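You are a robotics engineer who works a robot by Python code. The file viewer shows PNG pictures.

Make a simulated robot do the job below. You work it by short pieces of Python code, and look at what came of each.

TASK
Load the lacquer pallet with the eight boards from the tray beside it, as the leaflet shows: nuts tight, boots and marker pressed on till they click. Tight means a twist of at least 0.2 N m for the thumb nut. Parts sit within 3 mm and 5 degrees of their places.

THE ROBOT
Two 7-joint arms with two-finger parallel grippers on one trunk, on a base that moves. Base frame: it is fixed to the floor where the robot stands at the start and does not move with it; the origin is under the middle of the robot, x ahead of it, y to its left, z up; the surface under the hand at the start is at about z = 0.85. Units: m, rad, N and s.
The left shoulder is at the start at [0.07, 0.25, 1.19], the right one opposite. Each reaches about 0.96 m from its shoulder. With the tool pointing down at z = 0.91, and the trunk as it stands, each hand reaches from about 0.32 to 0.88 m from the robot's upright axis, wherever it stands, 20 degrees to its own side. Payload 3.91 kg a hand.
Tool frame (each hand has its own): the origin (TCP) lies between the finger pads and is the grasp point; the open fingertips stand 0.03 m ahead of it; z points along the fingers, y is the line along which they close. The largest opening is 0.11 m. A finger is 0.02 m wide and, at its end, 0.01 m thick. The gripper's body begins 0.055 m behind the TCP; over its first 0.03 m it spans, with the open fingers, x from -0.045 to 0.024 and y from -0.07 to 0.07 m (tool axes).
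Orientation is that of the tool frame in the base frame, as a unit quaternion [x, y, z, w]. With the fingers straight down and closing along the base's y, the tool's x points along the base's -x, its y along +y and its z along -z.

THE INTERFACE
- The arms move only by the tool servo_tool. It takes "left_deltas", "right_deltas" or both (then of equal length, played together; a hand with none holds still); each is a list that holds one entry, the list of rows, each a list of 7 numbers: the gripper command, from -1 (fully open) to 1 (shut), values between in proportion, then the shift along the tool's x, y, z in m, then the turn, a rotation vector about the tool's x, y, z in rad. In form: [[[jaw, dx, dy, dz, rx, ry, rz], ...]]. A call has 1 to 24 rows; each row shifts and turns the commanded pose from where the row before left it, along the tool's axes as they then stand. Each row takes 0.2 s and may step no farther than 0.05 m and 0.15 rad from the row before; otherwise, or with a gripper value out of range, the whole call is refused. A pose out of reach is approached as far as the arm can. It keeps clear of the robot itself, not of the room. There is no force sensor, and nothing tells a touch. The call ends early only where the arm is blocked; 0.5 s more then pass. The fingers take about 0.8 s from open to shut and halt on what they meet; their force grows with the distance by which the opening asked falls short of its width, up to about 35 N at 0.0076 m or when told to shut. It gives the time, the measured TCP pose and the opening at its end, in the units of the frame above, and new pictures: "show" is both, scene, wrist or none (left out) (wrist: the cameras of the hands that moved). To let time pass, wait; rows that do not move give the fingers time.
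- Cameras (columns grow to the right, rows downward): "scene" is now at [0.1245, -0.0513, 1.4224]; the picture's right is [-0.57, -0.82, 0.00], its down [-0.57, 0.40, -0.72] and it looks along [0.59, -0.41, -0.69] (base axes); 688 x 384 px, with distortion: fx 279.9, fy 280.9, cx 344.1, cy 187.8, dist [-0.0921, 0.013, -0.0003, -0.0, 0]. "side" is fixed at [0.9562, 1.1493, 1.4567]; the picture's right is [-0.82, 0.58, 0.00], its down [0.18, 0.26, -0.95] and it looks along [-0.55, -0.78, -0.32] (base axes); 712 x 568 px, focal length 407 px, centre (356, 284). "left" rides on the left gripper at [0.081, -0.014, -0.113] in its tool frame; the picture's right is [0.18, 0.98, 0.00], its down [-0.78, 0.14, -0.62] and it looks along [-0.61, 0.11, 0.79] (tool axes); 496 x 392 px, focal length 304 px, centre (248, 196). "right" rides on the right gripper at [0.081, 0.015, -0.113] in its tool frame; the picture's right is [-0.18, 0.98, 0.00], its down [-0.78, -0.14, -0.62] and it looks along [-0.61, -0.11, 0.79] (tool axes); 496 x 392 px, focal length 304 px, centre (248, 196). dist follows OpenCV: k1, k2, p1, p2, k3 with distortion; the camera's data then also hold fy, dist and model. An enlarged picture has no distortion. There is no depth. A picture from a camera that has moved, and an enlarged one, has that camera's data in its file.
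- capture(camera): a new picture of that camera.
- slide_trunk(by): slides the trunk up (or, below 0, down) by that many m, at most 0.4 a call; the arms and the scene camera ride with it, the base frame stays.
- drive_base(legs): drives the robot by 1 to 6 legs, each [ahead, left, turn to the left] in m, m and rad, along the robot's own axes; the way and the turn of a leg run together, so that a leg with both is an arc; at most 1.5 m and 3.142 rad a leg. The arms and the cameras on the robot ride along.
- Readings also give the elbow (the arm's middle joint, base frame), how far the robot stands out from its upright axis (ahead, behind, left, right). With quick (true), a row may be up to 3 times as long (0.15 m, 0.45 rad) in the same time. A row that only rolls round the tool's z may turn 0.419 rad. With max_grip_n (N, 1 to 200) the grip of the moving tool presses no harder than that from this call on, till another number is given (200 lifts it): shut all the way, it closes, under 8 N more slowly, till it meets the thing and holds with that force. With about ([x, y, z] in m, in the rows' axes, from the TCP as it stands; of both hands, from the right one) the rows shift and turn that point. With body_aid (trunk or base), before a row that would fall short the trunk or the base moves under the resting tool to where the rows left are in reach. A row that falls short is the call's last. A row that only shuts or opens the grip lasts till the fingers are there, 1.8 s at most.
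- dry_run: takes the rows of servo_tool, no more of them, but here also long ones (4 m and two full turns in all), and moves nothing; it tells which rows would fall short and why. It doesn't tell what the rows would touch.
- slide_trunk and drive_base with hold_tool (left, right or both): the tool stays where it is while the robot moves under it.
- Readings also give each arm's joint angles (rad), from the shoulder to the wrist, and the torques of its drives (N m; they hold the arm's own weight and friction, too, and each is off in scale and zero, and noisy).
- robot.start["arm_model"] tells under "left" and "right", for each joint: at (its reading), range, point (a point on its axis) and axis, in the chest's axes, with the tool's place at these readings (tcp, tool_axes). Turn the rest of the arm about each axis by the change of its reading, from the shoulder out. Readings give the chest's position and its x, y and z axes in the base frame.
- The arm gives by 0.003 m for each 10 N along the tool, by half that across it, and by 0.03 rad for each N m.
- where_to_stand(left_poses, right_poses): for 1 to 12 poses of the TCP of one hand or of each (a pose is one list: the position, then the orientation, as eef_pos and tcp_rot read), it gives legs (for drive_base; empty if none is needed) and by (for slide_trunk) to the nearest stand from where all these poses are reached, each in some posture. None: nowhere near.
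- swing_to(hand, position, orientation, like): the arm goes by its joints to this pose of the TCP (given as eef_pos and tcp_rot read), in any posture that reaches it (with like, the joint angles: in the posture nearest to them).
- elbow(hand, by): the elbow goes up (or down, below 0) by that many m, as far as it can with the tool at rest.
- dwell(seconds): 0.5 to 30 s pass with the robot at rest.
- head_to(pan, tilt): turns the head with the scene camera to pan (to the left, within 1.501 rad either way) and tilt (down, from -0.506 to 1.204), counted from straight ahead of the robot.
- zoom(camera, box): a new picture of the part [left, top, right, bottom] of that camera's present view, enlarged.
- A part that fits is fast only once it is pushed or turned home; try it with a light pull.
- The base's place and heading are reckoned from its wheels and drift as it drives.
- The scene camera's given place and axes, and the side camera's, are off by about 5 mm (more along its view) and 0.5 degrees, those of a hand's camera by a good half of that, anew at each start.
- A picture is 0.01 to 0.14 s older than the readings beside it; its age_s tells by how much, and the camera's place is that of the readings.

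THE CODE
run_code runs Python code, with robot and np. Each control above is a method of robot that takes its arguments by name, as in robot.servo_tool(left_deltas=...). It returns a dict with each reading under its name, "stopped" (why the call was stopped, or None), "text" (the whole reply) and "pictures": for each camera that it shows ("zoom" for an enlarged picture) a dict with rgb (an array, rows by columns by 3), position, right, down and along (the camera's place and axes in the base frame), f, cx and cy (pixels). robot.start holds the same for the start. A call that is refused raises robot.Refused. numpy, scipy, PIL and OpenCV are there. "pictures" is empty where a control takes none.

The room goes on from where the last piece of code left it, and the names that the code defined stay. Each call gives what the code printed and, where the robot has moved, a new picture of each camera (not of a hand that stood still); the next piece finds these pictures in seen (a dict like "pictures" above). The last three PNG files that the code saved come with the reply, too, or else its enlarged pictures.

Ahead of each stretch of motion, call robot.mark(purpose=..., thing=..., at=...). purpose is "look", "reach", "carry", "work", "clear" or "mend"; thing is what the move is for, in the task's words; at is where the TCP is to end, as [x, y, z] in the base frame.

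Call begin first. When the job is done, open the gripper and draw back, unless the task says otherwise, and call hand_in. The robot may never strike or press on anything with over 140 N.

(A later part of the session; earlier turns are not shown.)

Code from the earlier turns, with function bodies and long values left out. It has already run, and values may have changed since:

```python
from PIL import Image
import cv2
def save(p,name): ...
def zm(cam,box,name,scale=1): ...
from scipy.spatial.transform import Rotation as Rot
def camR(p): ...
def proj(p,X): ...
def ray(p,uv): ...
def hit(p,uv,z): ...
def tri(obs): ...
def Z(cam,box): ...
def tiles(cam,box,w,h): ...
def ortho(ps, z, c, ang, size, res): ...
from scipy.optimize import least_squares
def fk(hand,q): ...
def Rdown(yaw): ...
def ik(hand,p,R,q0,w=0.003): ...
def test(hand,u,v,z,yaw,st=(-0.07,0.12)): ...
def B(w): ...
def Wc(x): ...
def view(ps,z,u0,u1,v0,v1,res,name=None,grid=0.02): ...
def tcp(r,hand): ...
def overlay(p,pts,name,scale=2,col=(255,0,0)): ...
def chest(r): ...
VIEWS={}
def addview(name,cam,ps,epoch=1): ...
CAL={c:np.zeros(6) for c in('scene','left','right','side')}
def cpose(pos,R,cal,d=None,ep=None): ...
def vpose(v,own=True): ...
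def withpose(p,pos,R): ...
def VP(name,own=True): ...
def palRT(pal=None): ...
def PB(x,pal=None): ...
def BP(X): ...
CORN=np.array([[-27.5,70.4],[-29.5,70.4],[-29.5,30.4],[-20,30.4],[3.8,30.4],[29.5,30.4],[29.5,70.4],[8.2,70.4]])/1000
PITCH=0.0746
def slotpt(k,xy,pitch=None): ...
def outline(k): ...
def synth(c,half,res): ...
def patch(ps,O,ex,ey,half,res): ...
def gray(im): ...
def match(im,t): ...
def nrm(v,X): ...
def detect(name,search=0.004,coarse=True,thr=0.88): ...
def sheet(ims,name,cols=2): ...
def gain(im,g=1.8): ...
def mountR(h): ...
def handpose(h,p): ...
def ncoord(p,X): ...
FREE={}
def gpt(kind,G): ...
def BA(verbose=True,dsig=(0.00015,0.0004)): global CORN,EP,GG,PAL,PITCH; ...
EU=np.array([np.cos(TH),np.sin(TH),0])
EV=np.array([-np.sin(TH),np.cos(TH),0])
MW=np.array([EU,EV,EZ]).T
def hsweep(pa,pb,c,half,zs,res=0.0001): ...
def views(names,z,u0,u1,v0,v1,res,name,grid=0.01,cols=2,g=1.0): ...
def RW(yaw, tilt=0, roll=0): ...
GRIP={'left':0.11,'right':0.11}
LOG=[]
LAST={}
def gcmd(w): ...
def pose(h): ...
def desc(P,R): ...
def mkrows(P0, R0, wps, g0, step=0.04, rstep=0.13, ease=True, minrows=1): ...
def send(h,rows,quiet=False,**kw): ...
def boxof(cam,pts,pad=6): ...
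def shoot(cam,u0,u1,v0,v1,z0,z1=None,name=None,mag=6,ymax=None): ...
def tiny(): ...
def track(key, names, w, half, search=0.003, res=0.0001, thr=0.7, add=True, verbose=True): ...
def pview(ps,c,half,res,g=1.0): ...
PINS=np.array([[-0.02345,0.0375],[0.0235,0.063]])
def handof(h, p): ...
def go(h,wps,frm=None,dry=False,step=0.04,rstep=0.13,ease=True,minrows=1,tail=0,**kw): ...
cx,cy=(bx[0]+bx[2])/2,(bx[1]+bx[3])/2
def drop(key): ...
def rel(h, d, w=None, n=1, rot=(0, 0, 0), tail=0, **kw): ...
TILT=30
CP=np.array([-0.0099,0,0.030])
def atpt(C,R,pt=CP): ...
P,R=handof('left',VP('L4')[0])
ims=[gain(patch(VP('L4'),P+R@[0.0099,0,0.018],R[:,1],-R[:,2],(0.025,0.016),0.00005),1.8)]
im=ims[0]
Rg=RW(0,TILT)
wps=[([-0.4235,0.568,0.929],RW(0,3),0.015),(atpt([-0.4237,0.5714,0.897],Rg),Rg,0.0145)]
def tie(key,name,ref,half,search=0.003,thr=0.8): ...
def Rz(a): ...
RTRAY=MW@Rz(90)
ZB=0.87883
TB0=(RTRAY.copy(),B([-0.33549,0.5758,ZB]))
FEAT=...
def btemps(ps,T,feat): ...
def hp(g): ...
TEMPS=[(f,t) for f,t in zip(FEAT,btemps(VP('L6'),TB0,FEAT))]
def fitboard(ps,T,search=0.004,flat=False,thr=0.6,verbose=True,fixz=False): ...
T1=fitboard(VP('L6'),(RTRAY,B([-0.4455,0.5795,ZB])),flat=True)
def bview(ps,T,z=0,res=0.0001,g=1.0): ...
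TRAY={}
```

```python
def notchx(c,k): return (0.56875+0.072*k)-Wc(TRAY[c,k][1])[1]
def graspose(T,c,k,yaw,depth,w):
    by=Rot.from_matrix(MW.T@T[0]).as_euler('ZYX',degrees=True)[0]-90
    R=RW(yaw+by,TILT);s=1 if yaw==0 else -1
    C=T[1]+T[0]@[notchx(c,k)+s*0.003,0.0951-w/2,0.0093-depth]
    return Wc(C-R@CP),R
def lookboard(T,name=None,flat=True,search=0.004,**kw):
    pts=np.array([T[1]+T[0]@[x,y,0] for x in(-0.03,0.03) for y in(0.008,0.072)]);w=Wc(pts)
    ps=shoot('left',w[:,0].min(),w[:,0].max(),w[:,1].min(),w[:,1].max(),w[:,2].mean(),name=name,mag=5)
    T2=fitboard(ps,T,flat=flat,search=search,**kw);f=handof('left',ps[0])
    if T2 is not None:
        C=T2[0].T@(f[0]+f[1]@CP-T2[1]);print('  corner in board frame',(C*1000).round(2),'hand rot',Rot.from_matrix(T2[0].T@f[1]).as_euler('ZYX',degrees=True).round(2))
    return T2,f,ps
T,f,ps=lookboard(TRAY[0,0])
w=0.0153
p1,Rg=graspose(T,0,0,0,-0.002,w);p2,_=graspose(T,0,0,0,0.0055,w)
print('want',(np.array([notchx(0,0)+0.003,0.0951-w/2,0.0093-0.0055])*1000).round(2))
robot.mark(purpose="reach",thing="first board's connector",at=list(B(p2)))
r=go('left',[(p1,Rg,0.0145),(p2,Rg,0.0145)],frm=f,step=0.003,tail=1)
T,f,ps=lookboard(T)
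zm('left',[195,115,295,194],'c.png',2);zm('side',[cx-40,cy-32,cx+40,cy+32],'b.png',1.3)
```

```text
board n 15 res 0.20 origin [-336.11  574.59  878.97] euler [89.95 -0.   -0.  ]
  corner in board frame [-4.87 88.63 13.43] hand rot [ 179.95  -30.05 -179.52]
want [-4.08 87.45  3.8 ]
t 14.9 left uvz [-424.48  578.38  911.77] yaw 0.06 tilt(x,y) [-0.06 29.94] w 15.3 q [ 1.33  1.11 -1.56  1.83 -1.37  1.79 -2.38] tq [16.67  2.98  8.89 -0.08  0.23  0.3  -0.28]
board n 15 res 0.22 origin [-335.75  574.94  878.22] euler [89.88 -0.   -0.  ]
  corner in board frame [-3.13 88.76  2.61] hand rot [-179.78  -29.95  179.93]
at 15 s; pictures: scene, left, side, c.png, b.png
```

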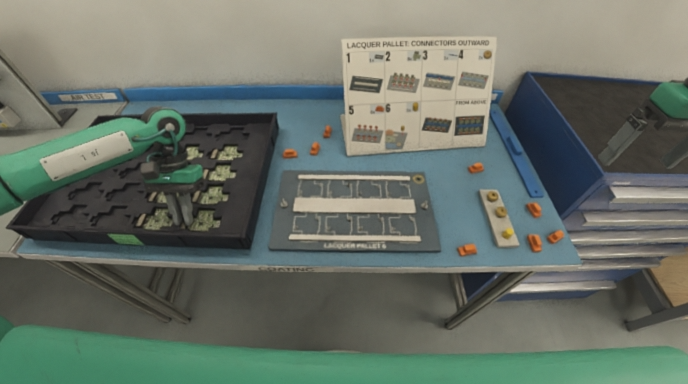

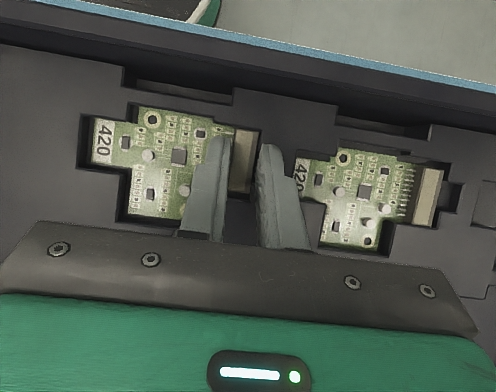

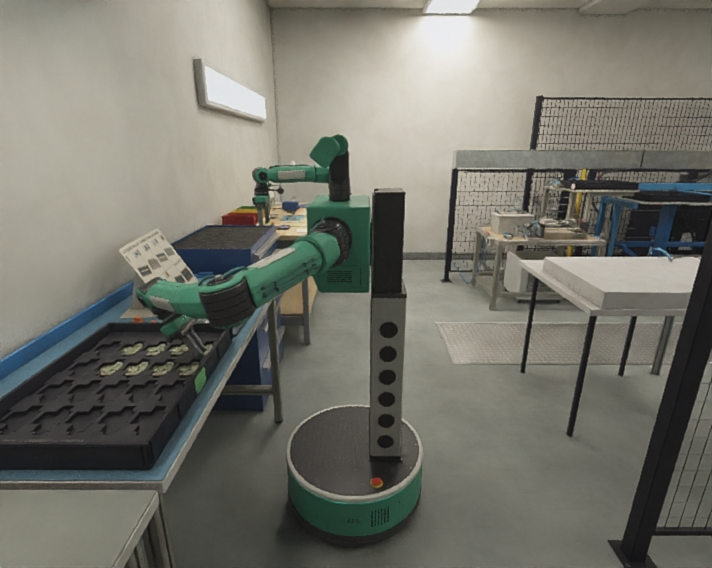

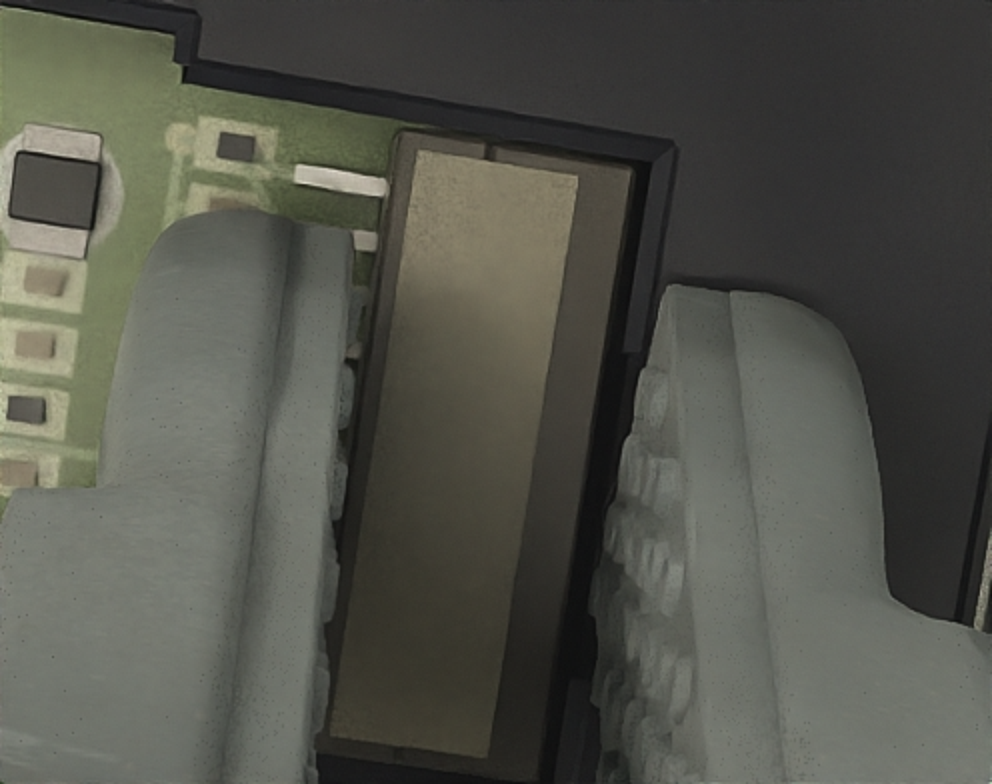

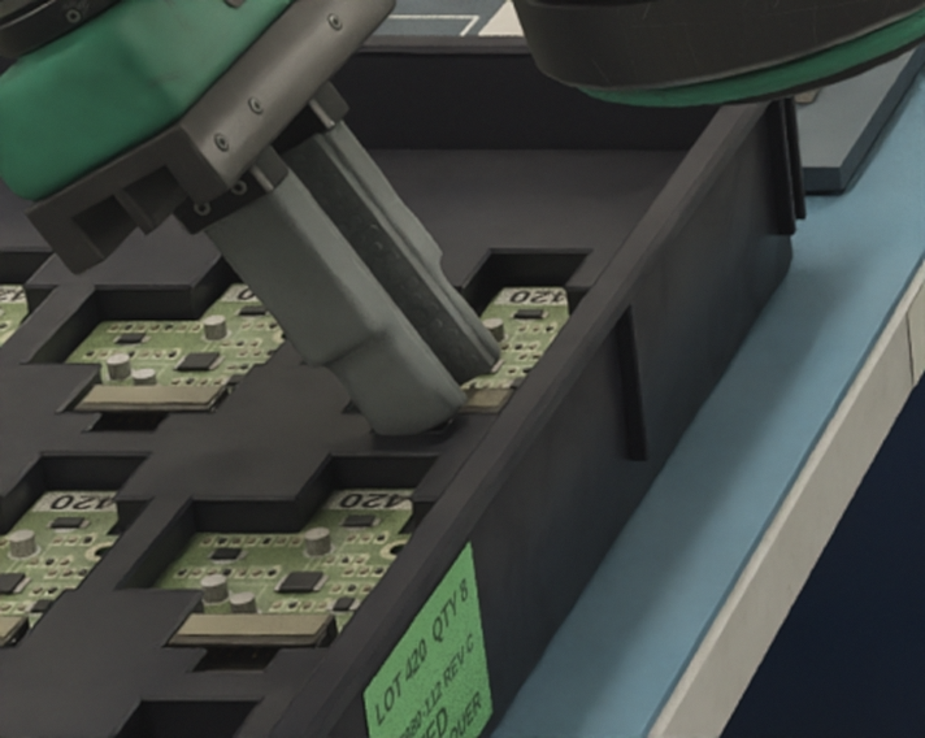

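```python
r=rel('left',[0,0,0],w=0.0,max_grip_n=25)
T,f,ps=lookboard(T,flat=False)
def inhand(T,f): return f[1].T@T[0],f[1].T@(T[1]-f[0])
def fromhand(H,f): return f[1]@H[0],f[0]+f[1]@H[1]
H=inhand(T,f)
robot.mark(purpose="carry",thing="first board to the pallet",at=list(PB(slotpt(4,[-0.004,0.088]))+[0,0,0.04]))
r=rel('left',[0,0,0.035],n=3)
def cur(h):
    p=robot.capture(camera=h)['pictures'][h];pos,R=cpose(p['position'],camR(p),CAL[h]);return handof(h,withpose(p,pos,R))
T,f,ps=lookboard(fromhand(H,cur('left')),flat=False);H=inhand(T,f)
zm('side',[cx-40,cy-42,cx+40,cy+22],'b.png',1.3)
```

```text
t 15.7 left uvz [-424.09  578.28  911.86] yaw 0.07 tilt(x,y) [-0.08 30.01] w 11.8 q [ 1.33  1.1  -1.56  1.83 -1.37  1.79 -2.37] tq [15.95  1.81  8.51 -0.47  0.22 -0.02 -0.24]
board n 15 res 0.12 origin [-335.53  575.    878.25] euler [89.94 -0.35 -0.06]
  corner in board frame [-3.24 88.58  2.79] hand rot [-179.78  -30.36  179.83]
t 16.7 left uvz [-423.53  577.87  947.74] yaw 0.21 tilt(x,y) [-0.12 30.11] w 11.8 q [ 1.37  1.12 -1.52  1.86 -1.32  1.85 -2.34] tq [16.92  1.99  9.12 -0.75  0.37  0.33 -0.28]
board n 15 res 0.13 origin [-334.98  574.76  914.07] euler [90.07 -0.19 -0.04]
  corner in board frame [-3.25 88.59  2.83] hand rot [-179.76  -30.3   179.81]
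at 17 s; pictures: scene, left, side, b.png
```

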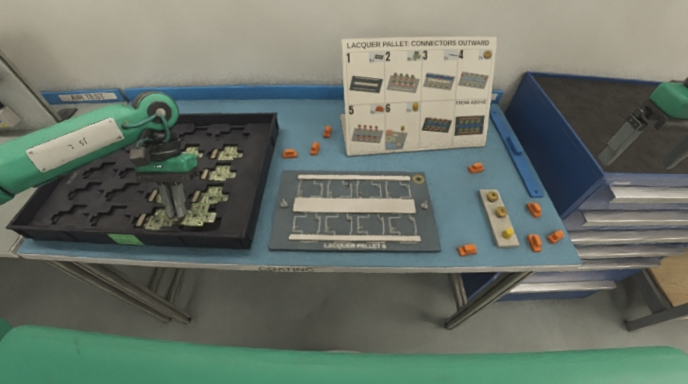

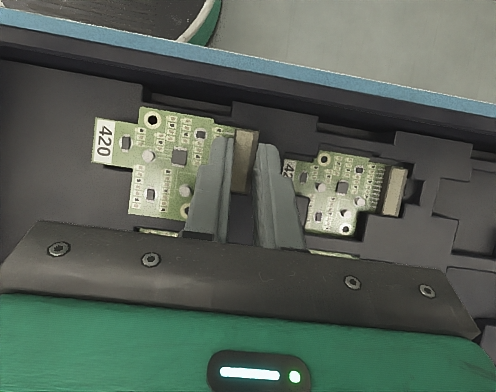

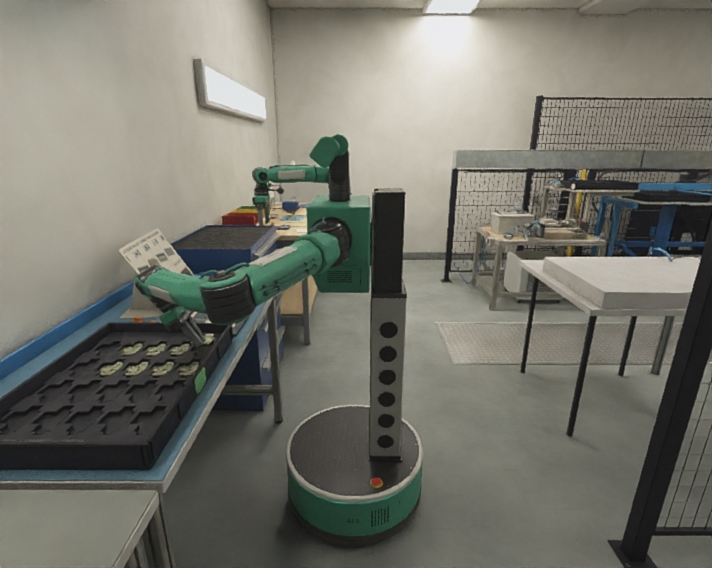

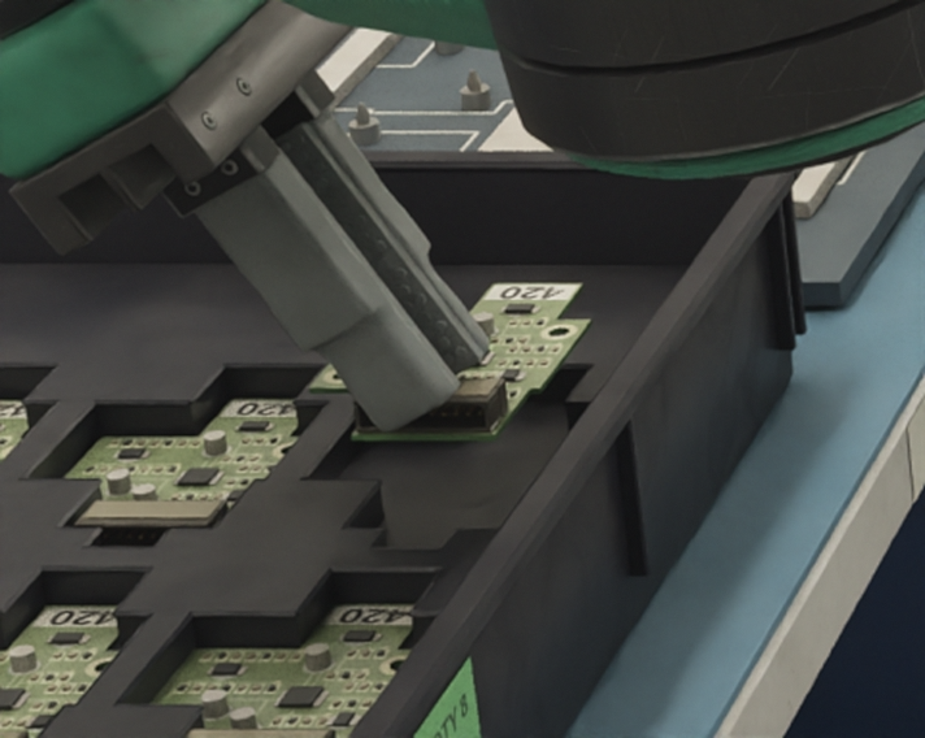

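```python
def slotT(k,dz=0):
    R,t=palRT();return R@Rz(0 if k<4 else 180),PB([(k%4-1.5)*PITCH,0,0.0076+dz])
def handfor(T,H):
    R=T[0]@H[0].T;return Wc(T[1]-R@H[1]),R
def locpal(name,search=0.004,verbose=True,extra=()):
    v=VIEWS[name];detect(name,search=search,coarse=False,thr=0.85)
    ks=[k for k in v['obs'] if k[0]=='c'];X=[PB(slotpt(k[1],CORN[k[2]])) for k in ks];ob=[v['obs'][k] for k in ks]
    for Xe,oe in extra: X.append(Xe);ob.append(oe)
    X=np.array(X);ob=np.array(ob)
    def f(d):
        pos,R=cpose(v['pos'],v['R'],CAL[v['cam']],d);c=(X-pos)@R
        return np.r_[(c[:,:2]/c[:,2:]-ob).ravel()/0.0004,d[:3]/0.001,d[3:]/0.0005]
    s=least_squares(f,np.zeros(6),loss='cauchy',f_scale=2,x_scale=1e-3);v['d']=s.x
    if verbose: print('  locpal n',len(X),'med res %.2f max %.2f'%(np.median(np.abs(s.fun[:-6])),np.abs(s.fun[:-6]).max()),'d',(s.x[:3]*1000).round(2),np.degrees(s.x[3:]).round(3))
    return VP(name)
NV=[10]
def lookplace(k,H,show=None,extra=None):
    NV[0]+=1;name='L%d'%NV[0];o=Wc(slotT(k)[1]);s=1 if k<4 else -1
    shoot('left',o[0]-0.04,o[0]+0.115,o[1]+s*0.10,o[1]-s*0.045,0.86,0.885,name=name,mag=5)
    ps=locpal(name,extra=extra(name) if extra else ());f=handof('left',ps[0]);T=fitboard(ps,fromhand(H,f),search=0.002);S=slotT(k)
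    for p in PINS: print('  hole-pin (slot axes) mm',(S[0].T@(T[1]+T[0]@[p[0],p[1],0]-S[1])*1000-[p[0]*1000,p[1]*1000,0]).round(2))
    print('  tab z %.2f connector z %.2f'%tuple((S[0].T@(T[1]+T[0]@[-0.008,y,0]-S[1]))[2]*1000 for y in(0.01,0.09)))
    if show:
        z=T[1][2];views([ps],z,o[0]-0.045,o[0]+0.115,min(o[1]+s*0.11,o[1]-s*0.04),max(o[1]+s*0.11,o[1]-s*0.04),0.0002,show,cols=1,grid=0.02)
    return T,f,ps
k=4
pe,Re=handfor(slotT(k,0.013),H);P0=Wc(f[0])
wps=[(P0+[0.02,0,0.028],RW(8,TILT),0),((P0+pe)/2*[1,1,0]+[0.02,0,0.985],RW(50,TILT),0),(pe+[0,0,0.025],Re,0),(pe,Re,0)]
go('left',wps,dry=True);print(pe,desc(B(pe),Re))
r=go('left',wps,frm=f)
T,f,ps=lookplace(k,H,'a.png')
```

```text
15 every row is in reach
[-0.1536  0.5485  0.9139] uvz [-153.57  548.54  913.91] yaw 90.17 tilt(x,y) [-0.17 30.3 ]
t 20.7 left uvz [-153.21  548.94  913.18] yaw 89.89 tilt(x,y) [-0.3  30.15] w 11.8 q [ 1.32  0.88 -1.62  2.23 -1.73  0.96 -0.23] tq [17.57  1.32  8.54  1.29  0.11 -0.62 -0.29]
L11 offset [0. 0.] corners 10
  locpal n 10 med res 0.18 max 1.12 d [-0.15 -0.38 -0.2 ] [-0.003 -0.006 -0.061]
board n 15 res 0.14 origin [-149.32  637.51  878.85] euler [179.7   -0.21   0.27]
  hole-pin (slot axes) mm [-0.75 -0.32 11.76]
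  hole-pin (slot axes) mm [-0.6  -0.59 12.05]
  tab z 11.69 connector z 12.07
at 21 s; pictures: scene, left, side, a.png
```

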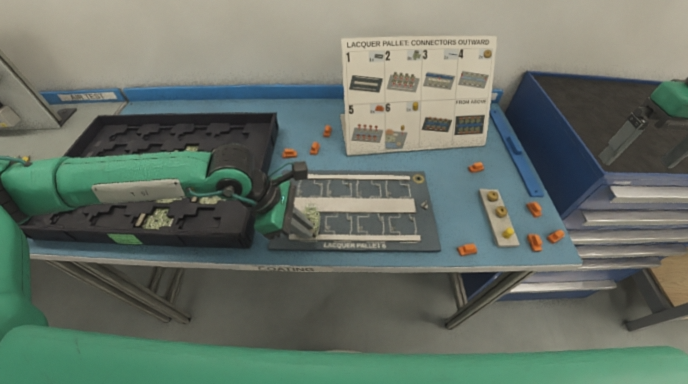

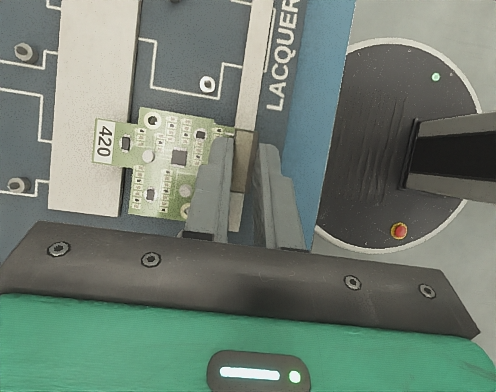

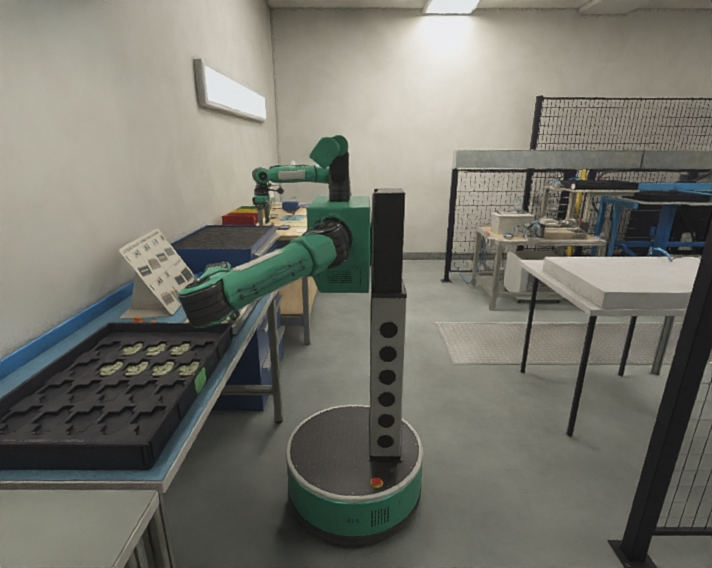

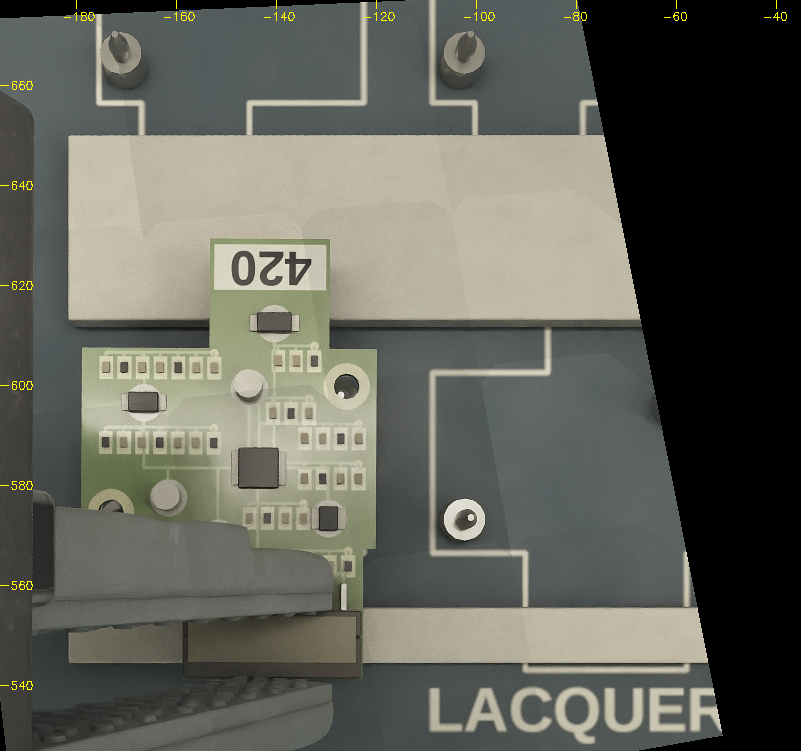

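```python
H=inhand(T,f)
p1,Re=handfor(slotT(k,0.009),H);p2,_=handfor(slotT(k,0.0045),H)
r=go('left',[(p1,Re,0),(p2,Re,0)],frm=f,step=0.003,tail=1)
T,f,ps=lookplace(k,H,'a.png')
```

```text
t 22.1 left uvz [-155.08  547.45  907.07] yaw 90.25 tilt(x,y) [ 0.16 30.58] w 11.8 q [ 1.3   0.89 -1.63  2.24 -1.76  0.94 -0.23] tq [15.9   1.5   7.7   0.49  0.03 -0.29 -0.25]
L12 offset [0. 0.] corners 10
  locpal n 10 med res 0.32 max 1.00 d [-0.49  0.04 -0.79] [-0.006  0.     0.002]
board n 15 res 0.13 origin [-151.71  635.75  872.88] euler [-179.87    0.32   -0.06]
  hole-pin (slot axes) mm [1.36 1.26 5.79]
  hole-pin (slot axes) mm [1.32 1.34 5.49]
  tab z 5.73 connector z 5.64
at 22 s; pictures: scene, left, side, a.png
```

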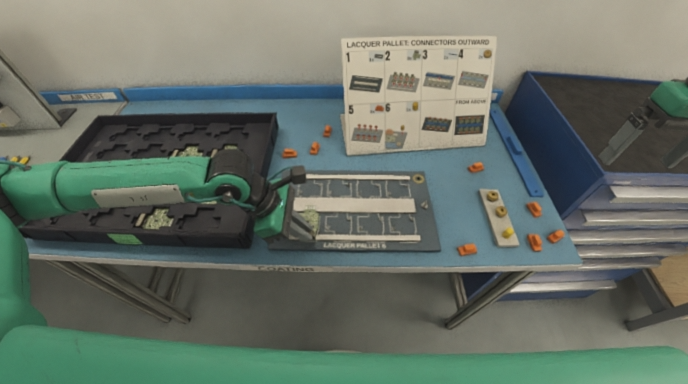

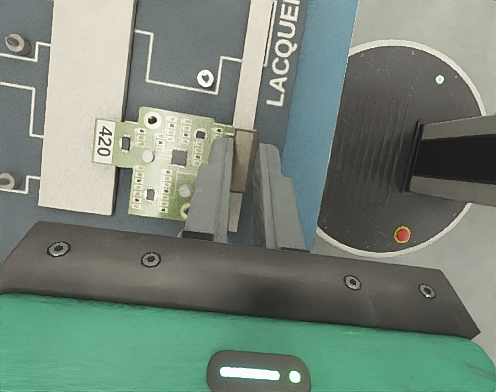

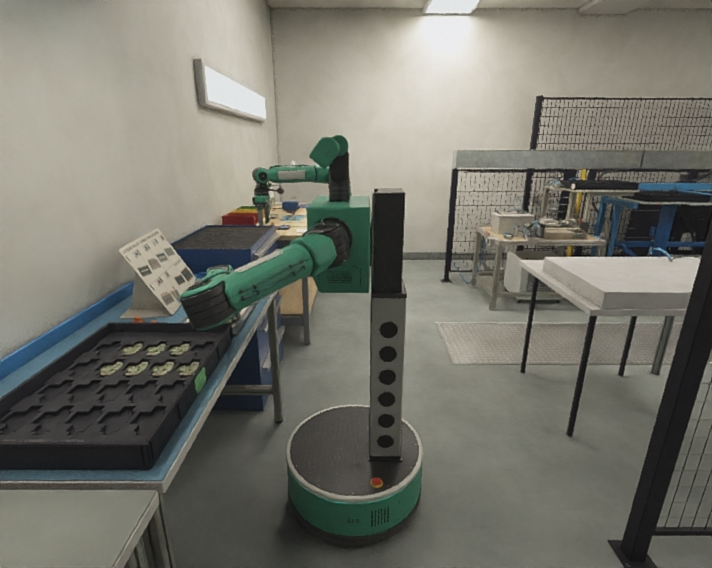

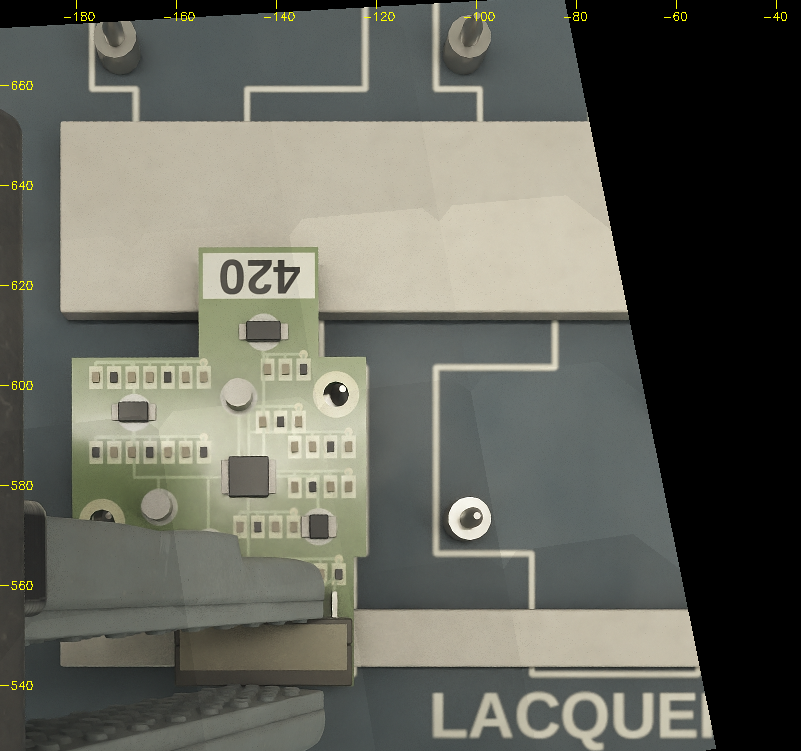

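```python
def holeview(ps,T,k,res=0.00002):
    ims=[];S=slotT(k)
    for p in PINS:
        O=T[1]+T[0]@[p[0],p[1],0];im=patch(ps,O,EU,EV,(0.005,0.005),res);n=im.shape[0]//2
        C=ps[0]['position']
        for hz,col in((0.0054,(255,0,0)),(-0.0016,(0,255,0))):
            X=S[1]+S[0]@[p[0],p[1],hz];Y=C+(X-C)*(O[2]-C[2])/(X[2]-C[2]);d=Wc(Y-O)/res
            cv2.drawMarker(im,(int(n+d[0]),int(n-d[1])),col,cv2.MARKER_CROSS,24,1)
        cv2.circle(im,(n,n),int(0.0025/res),(255,255,0),1);ims.append(im)
    return ims
T11=fitboard(VP('L11'),fromhand(H,handof('left',VP('L11')[0])))
sheet(holeview(VP('L11'),T11,4)+holeview(ps,T,4),'a.png')
w0=Wc(PB(slotpt(0,PINS[0])));
track(('p',0),['L11','L12','L1','L2'],[w0[0],w0[1],w0[2]+0.013],(0.001,0.001),search=0.001,res=0.00005,add=False)
print(H,inhand(T,f))
```

```text
board n 15 res 0.14 origin [-149.32  637.51  878.85] euler [179.7   -0.21   0.27]
('p', 0) [-173.91  675.    871.85] [('L11', 1, 0.01), ('L1', 0.77, 0.01)]
(array([[-0.8629, -0.0022,  0.5055],
       [-0.0022,  1.    ,  0.0005],
       [-0.5055, -0.0007, -0.8629]]), array([-0.0141, -0.0886,  0.0307])) (array([[-0.8637, -0.001 ,  0.504 ],
       [-0.0022,  1.    , -0.0018],
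       [-0.504 , -0.0027, -0.8637]]), array([-0.0141, -0.0886,  0.0308]))
at 22 s; pictures: a.png
```

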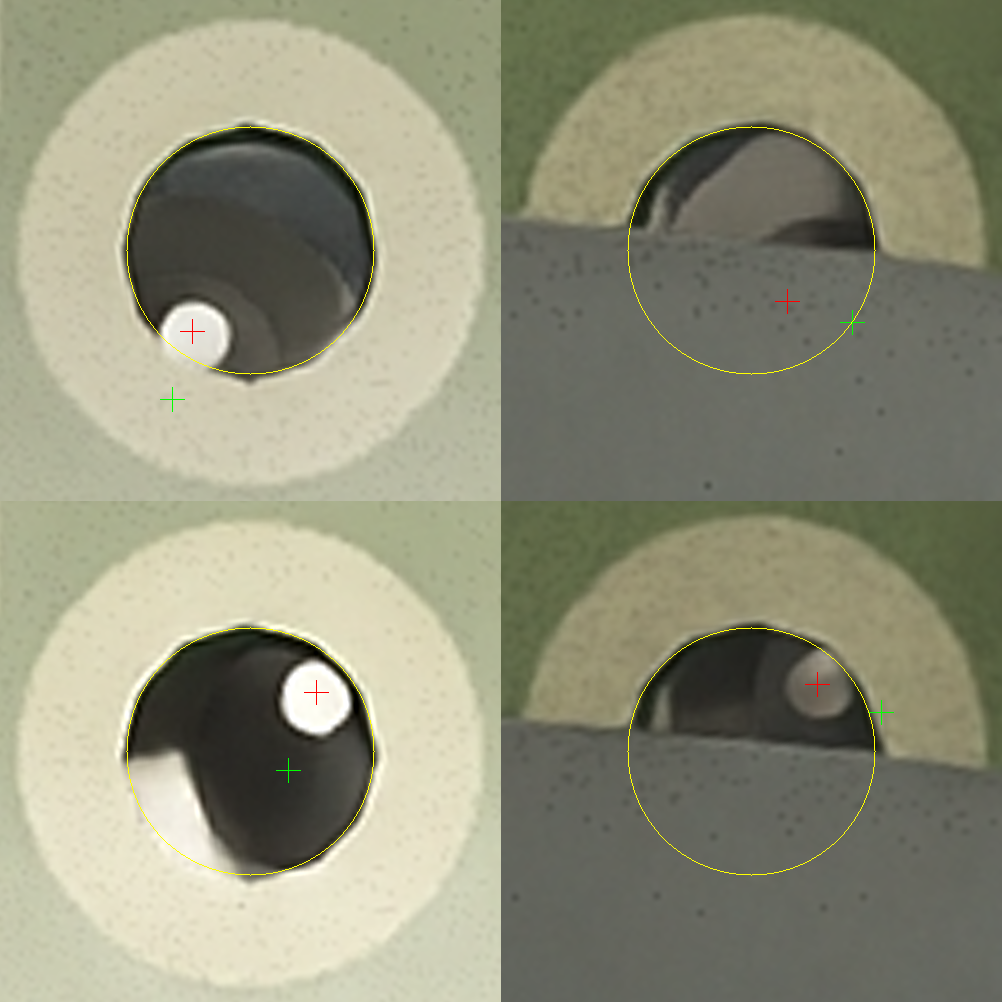

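```python
def shift(h,ds,f=None,tail=1,w=None,**kw):
    # list of bench shifts, one row each
    P,R=pose(h) if f is None else f;w=GRIP[h] if w is None else w;GRIP[h]=w
    rows=[[gcmd(w)]+[float(x) for x in R.T@B(d)]+[0,0,0] for d in ds]+[[gcmd(w),0,0,0,0,0,0]]*tail
    return send(h,rows,**kw)
r=shift('left',[[0.001,0.001,-0.0005],[0,0,-0.002],[0,0,-0.002]])
T,f,ps=lookplace(k,H);sheet(holeview(ps,T,4),'a.png');print(r['chest position'],r['left_elbow'])
```

```text
t 23.1 left uvz [-153.32  548.18  900.99] yaw 90.30 tilt(x,y) [ 0.13 30.52] w 11.8 q [ 1.29  0.89 -1.63  2.23 -1.77  0.94 -0.22] tq [16.9   0.99  7.79  1.22  0.17 -0.43 -0.26]
L13 offset [0. 0.] corners 10
  locpal n 10 med res 0.33 max 1.18 d [0.06 0.6  0.44] [-0.007  0.002  0.01 ]
board n 14 res 0.13 origin [-150.84  636.62  867.96] euler [-179.81    0.19   -0.17]
  hole-pin (slot axes) mm [0.46 0.37 0.75]
  hole-pin (slot axes) mm [0.39 0.5  0.51]
  tab z 0.78 connector z 0.54
[0.1384, -0.0164, 1.1883] [0.7215, 0.2411, 1.1148]
at 23 s; pictures: scene, left, side, a.png
```

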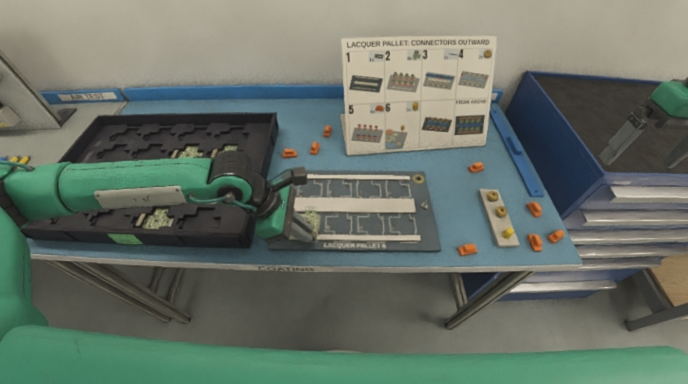

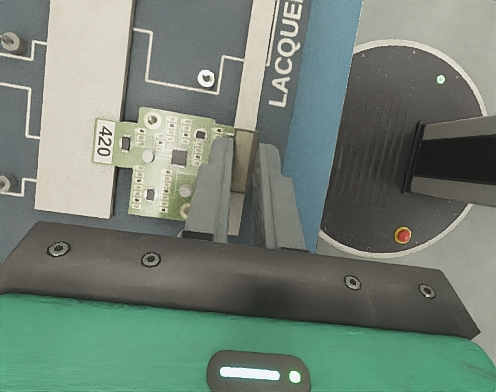

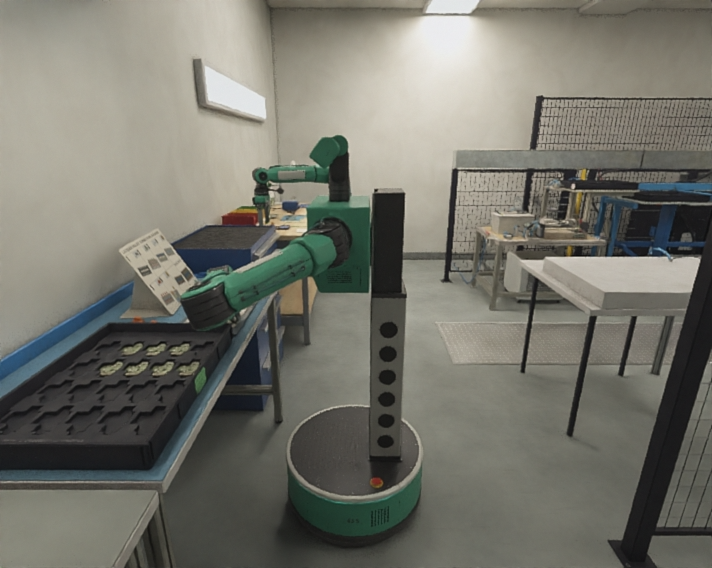

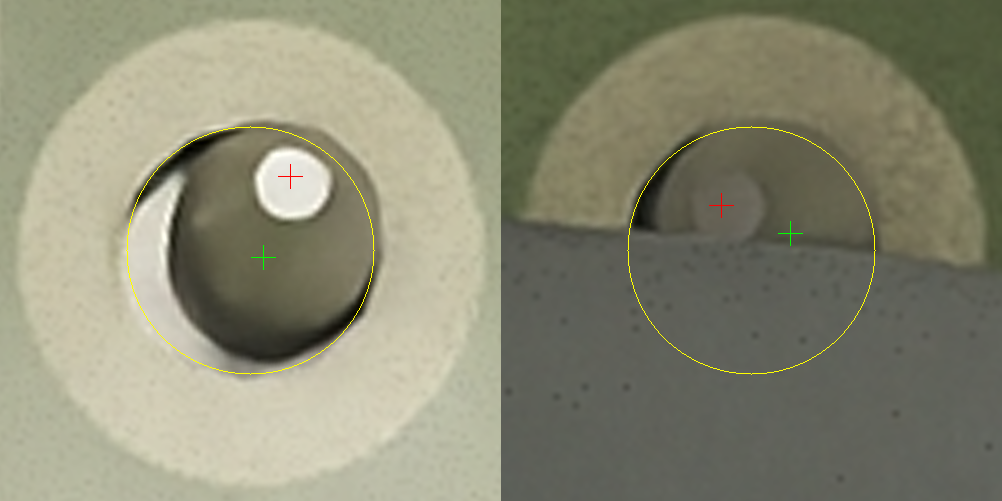

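```python
robot.mark(purpose="clear",thing="first board",at=list(f[0]))
r=shift('left',[[0,0,-0.0004]],w=0.015,tail=2)
T,f,ps=lookplace(k,H);sheet(holeview(ps,T,4),'a.png');PLACED={4:T}
```

```text
t 23.8 left uvz [-152.12  547.66  901.36] yaw 90.40 tilt(x,y) [-0.01 30.36] w 14.9 q [ 1.29  0.88 -1.63  2.23 -1.77  0.94 -0.22] tq [16.7   1.37  8.21  1.14  0.02 -0.63 -0.28]
L14 offset [0. 0.] corners 10
  locpal n 10 med res 0.47 max 1.58 d [ 0.59  0.63 -0.63] [-0.012 -0.006 -0.059]
board n 14 res 0.09 origin [-150.63  636.62  867.41] euler [-179.81   -0.17    0.2 ]
  hole-pin (slot axes) mm [0.24 0.36 0.29]
  hole-pin (slot axes) mm [0.17 0.49 0.52]
  tab z 0.24 connector z 0.52
at 24 s; pictures: scene, left, side, a.png
```

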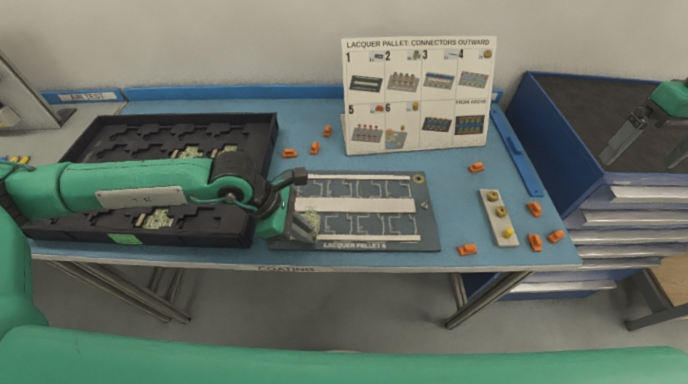

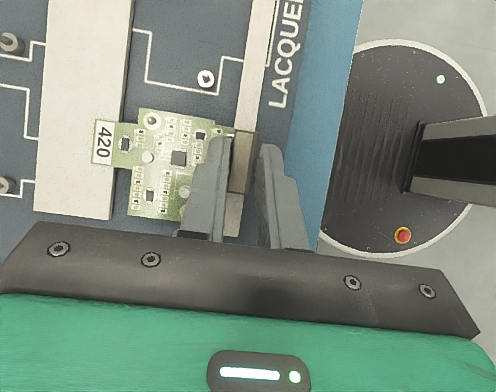

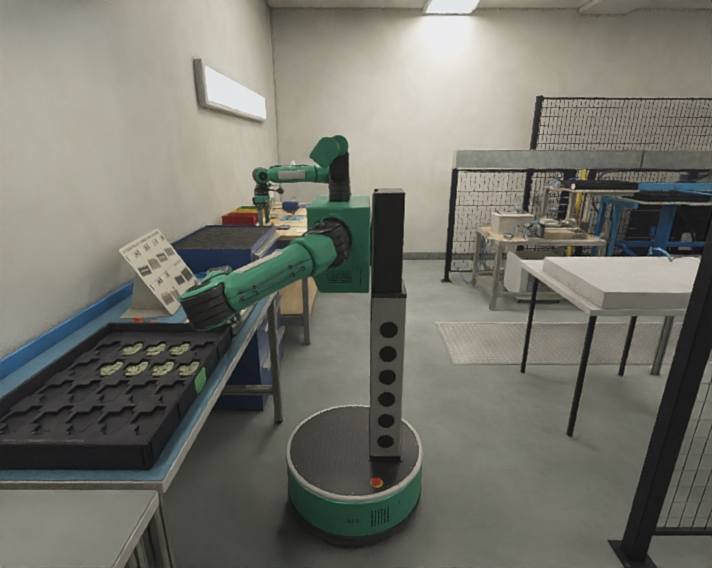

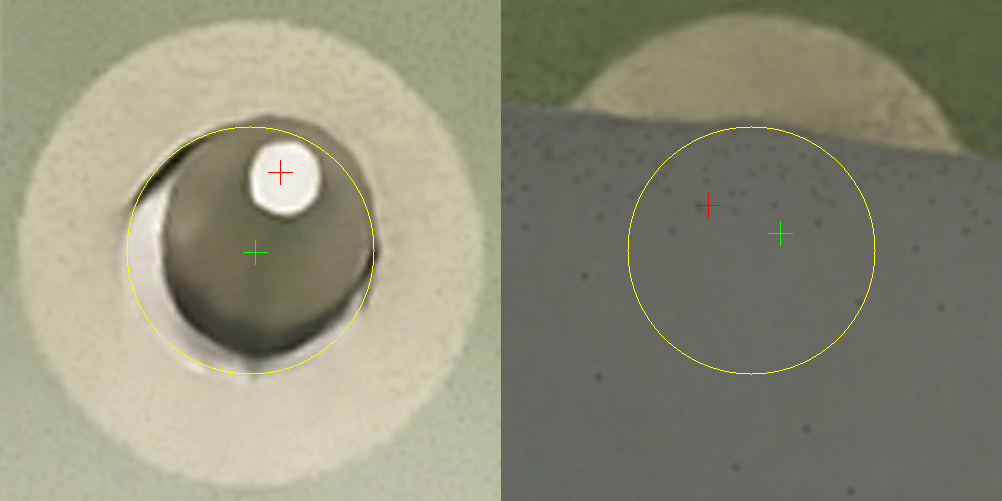

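```python
CMD={};ELOG=[]
CMD['left']=[f[0].copy(),f[1].copy()]
def send(h,rows,quiet=False,**kw):
    for i in range(0,len(rows),24):
        r=robot.servo_tool(**{h+'_deltas':[rows[i:i+24]]},**kw)
        if h in CMD:
            for w in rows[i:i+24]:
                CMD[h][0]=CMD[h][0]+CMD[h][1]@w[1:4];CMD[h][1]=CMD[h][1]@Rot.from_rotvec(w[4:]).as_matrix()
        if r['stopped']: print('STOPPED',r['stopped']);break
    LAST[h]=r;p=robot.capture(camera=h)['pictures'][h];P,R=handpose(h,p)
    LOG.append((h,np.array(r[h+'_eef_pos']),np.array(r[h+'_tcp_rot']),p['position'],camR(p)))
    if not quiet: print('t %.1f'%r['time'],h,desc(P,R),'w %.1f'%(r[h+'_grip_width']*1000),'q',np.round(r[h+'_joint angles'],2),'tq',np.round(r[h+'_joint torques'],2))
    return r
def terr(h,f,tag=''):
    e=Wc(f[0]-CMD[h][0])*1000;a=np.degrees(Wc(Rot.from_matrix(f[1]@CMD[h][1].T).as_rotvec()));ELOG.append((h,tag,e,a));print('  track err',tag,e.round(2),'rot',a.round(2));return e
def rebase(T,f,Tk):
    # express the hand pose in the frame in which the thing has its known pose Tk (shift only)
    c=np.array([0,0.05,0]);return f[0]+(Tk[1]+Tk[0]@c)-(T[1]+T[0]@c),f[1]
def totray(c,k,yaw,w=0.015):
    P,R=CMD['left'];P0=Wc(P);pe,Re=graspose(TRAY[c,k],c,k,yaw,-0.004,w)
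    robot.mark(purpose="reach",thing="next board in the tray",at=list(B(pe-[0,0,0.01])))
    mid=(P0+pe)/2;mid[2]=0.975
    wps=[(P0+[0,0,0.02],R,w),(P0+[-0.03,0,0.058],RW(90+(yaw-90)*0.12,TILT),w),(mid,RW(90+(yaw-90)*0.55,TILT),w),(pe+[0.004,0,0.03],Re,w),(pe+[0,0,0.008],Re,w),(pe,Re,w)]
    rows=mkrows(P,R,wps,w);d=robot.dry_run(left_deltas=[rows[:24]])['text']
    if 'every row' not in d: print(d);return
    go('left',wps,frm=(P,R),tail=1)
    T,f,ps=lookboard(TRAY[c,k]);terr('left',rebase(T,f,TRAY[c,k]),'hover')
    return T,f
T,f=totray(0,1,0);print('want',notchx(0,1)+0.003,0.0951-0.0075);tiny()
```

```text
t 27.3 left uvz [-423.79  652.56  924.96] yaw 0.16 tilt(x,y) [-0.04 29.94] w 14.9 q [ 1.39  0.97 -1.57  1.59 -1.36  1.84 -2.47] tq [20.29  1.97  9.31 -0.44  0.15  0.19 -0.21]
board n 15 res 0.21 origin [-334.5   649.93  878.95] euler [89.87 -0.    0.  ]
  corner in board frame [-3.97 89.29 15.07] hand rot [-179.69  -29.94  179.95]
  track err hover [-1.69  2.09  1.78] rot [0.06 0.04 0.02]
want -0.0059106274732180246 0.08760000000000001
at 27 s; pictures: scene, left, side, t.png
```

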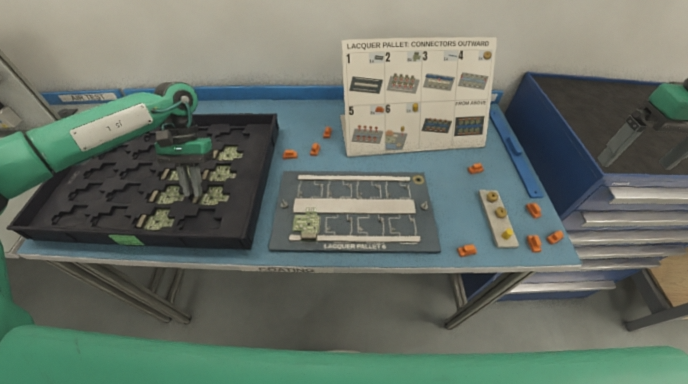

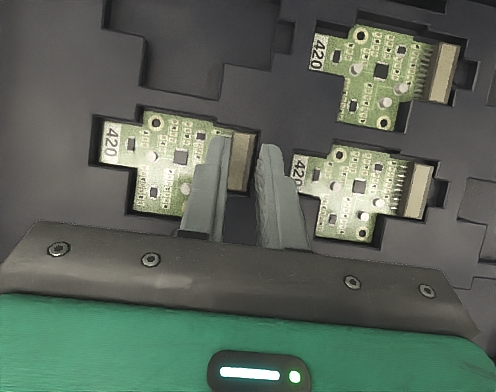

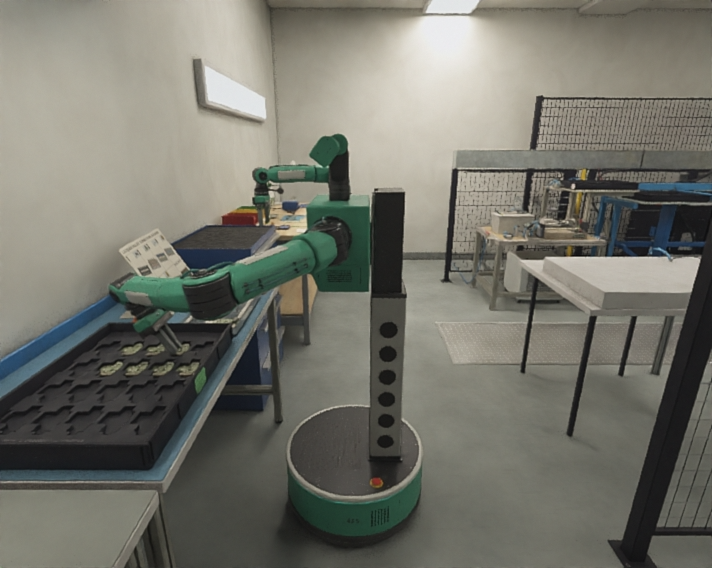

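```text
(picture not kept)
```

```python
def enter(T,f,c,k,yaw,w=0.015,depth=0.006):
    p2,Rg=graspose(T,c,k,yaw,depth,w);d=p2-Wc(f[0]+f[1]@CP-Rg@CP)
    C=T[0].T@(f[0]+f[1]@CP-T[1]);above=C[2]-0.0093-0.0015
    a=max(above,0)
    ds=[[d[0]*0.7,d[1]*0.7,-a*0.4],[d[0]*0.3,d[1]*0.3,-a*0.6],[0,0,(d[2]+a)/2],[0,0,(d[2]+a)/2]]
    shift('left',ds,f=f)
    T,f,ps=lookboard(TRAY[c,k]);terr('left',rebase(T,f,TRAY[c,k]),'in')
    print('  want',(np.array([notchx(c,k)+(0.003 if yaw==0 else -0.003),0.0951-w/2,0.0093-depth])*1000).round(2))
    return T,f
T,f=enter(T,f,0,1,0);tiny()
```

```text
t 28.4 left uvz [-421.57  649.57  918.33] yaw 0.34 tilt(x,y) [-0.09 29.72] w 15.4 q [ 1.37  0.96 -1.57  1.59 -1.37  1.83 -2.47] tq [15.51  0.1   6.04 -0.62 -0.01 -0.68 -0.3 ]
board n 15 res 0.29 origin [-334.88  649.4   879.94] euler [90.06 -0.   -0.  ]
  corner in board frame [-6.01 86.71  7.43] hand rot [-179.66  -29.73  179.89]
  track err in [-0.78  1.77  5.93] rot [0.28 0.1  0.2 ]
  want [-5.91 87.6   3.3 ]
at 28 s; pictures: scene, left, side, t.png
```

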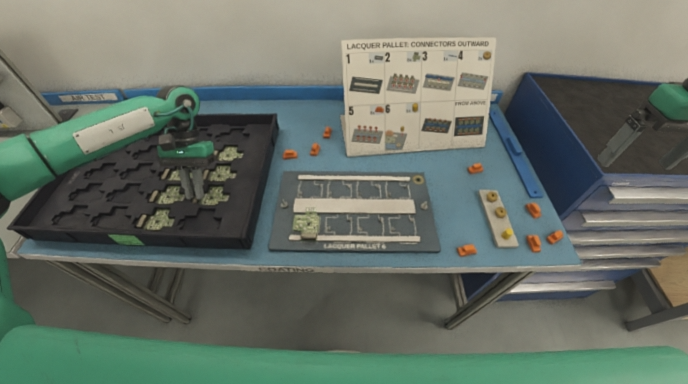

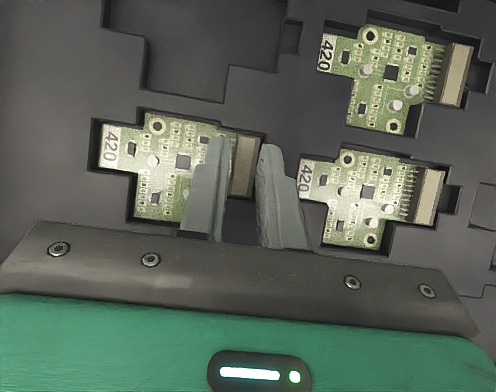

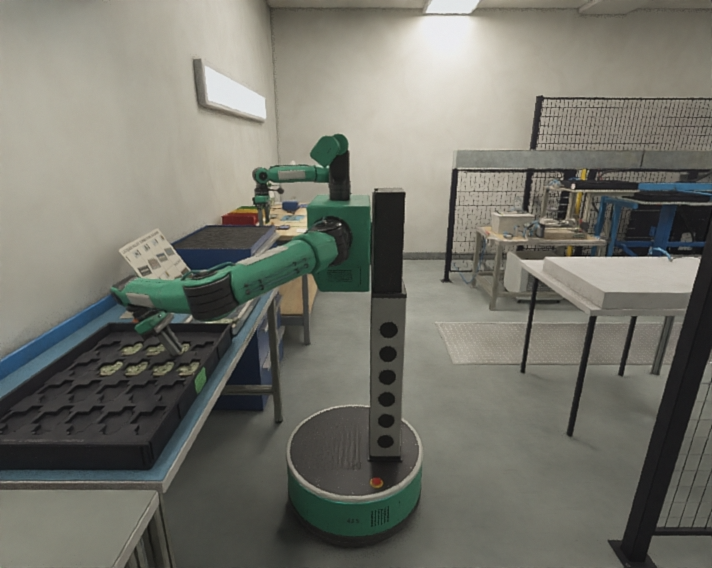

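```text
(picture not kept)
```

```python
robot.mark(purpose="mend",thing="second board's connector",at=list(f[0]-[0,0,0.004]))
shift('left',[[0,0,0.0045],[-0.0016,0,0.001],[0,0,-0.0025],[0,0,-0.003]],f=f,tail=2)
T,f,ps=lookboard(TRAY[0,1]);terr('left',rebase(T,f,TRAY[0,1]),'in');tiny()
```

```text
t 29.7 left uvz [-421.91  647.55  916.28] yaw 0.17 tilt(x,y) [-0.03 29.88] w 14.8 q [ 1.37  0.97 -1.57  1.59 -1.37  1.83 -2.47] tq [14.68  1.74  5.04 -1.89 -0.68 -0.55 -0.28]
board n 15 res 0.29 origin [-334.92  647.04  878.23] euler [89.91  0.   -0.01]
  corner in board frame [-5.98 86.98  7.11] hand rot [-179.72  -29.88  179.95]
  track err in [0.52 1.97 5.59] rot [0.12 0.04 0.03]
at 30 s; pictures: scene, side, t.png
```

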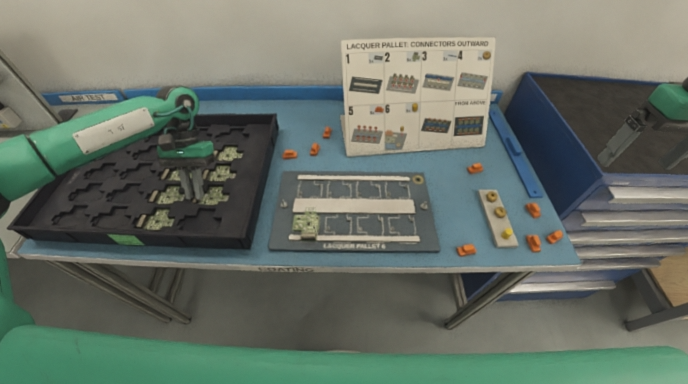

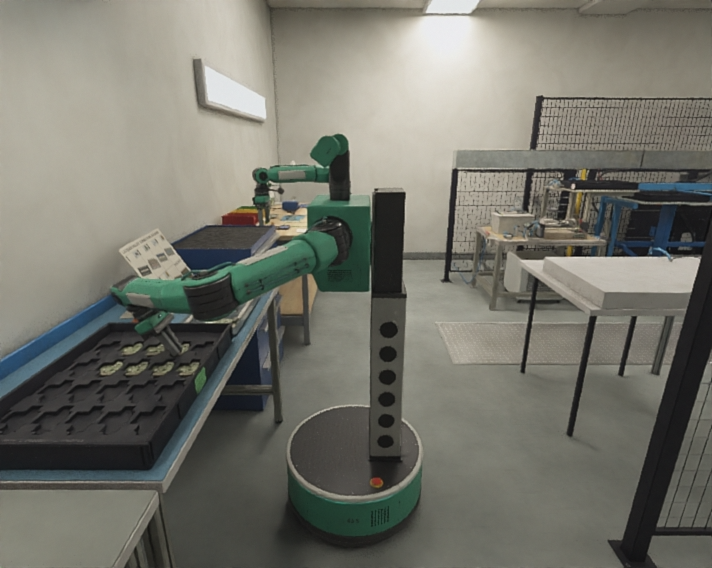

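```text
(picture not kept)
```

```python
zm('left',[195,115,295,194],'c.png',1.5)
shift('left',[[0,0,0.004],[0,0,0.004]],f=f,tail=1)
T,f,ps=lookboard(TRAY[0,1]);terr('left',rebase(T,f,TRAY[0,1]),'up')
robot.dwell(seconds=1.0)
T,f,ps=lookboard(TRAY[0,1]);terr('left',rebase(T,f,TRAY[0,1]),'dwell')
```

```text
t 30.7 left uvz [-423.26  648.65  921.08] yaw 0.28 tilt(x,y) [-0.11 29.94] w 15.0 q [ 1.38  0.97 -1.56  1.6  -1.37  1.83 -2.47] tq [19.91  1.95  9.2  -0.45  0.18  0.21 -0.26]
board n 15 res 0.18 origin [-336.23  648.66  879.83] euler [90.09 -0.    0.  ]
  corner in board frame [-6.27 87.07 10.31] hand rot [-179.74  -29.94  179.87]
  track err up [0.49 1.58 0.79] rot [0.06 0.11 0.14]
board n 15 res 0.25 origin [-336.32  648.63  879.98] euler [90.09 -0.    0.  ]
  corner in board frame [-6.23 86.96 10.06] hand rot [-179.75  -29.94  179.88]
  track err dwell [0.59 1.62 0.54] rot [0.06 0.11 0.13]
at 32 s; pictures: scene, side, c.png
```

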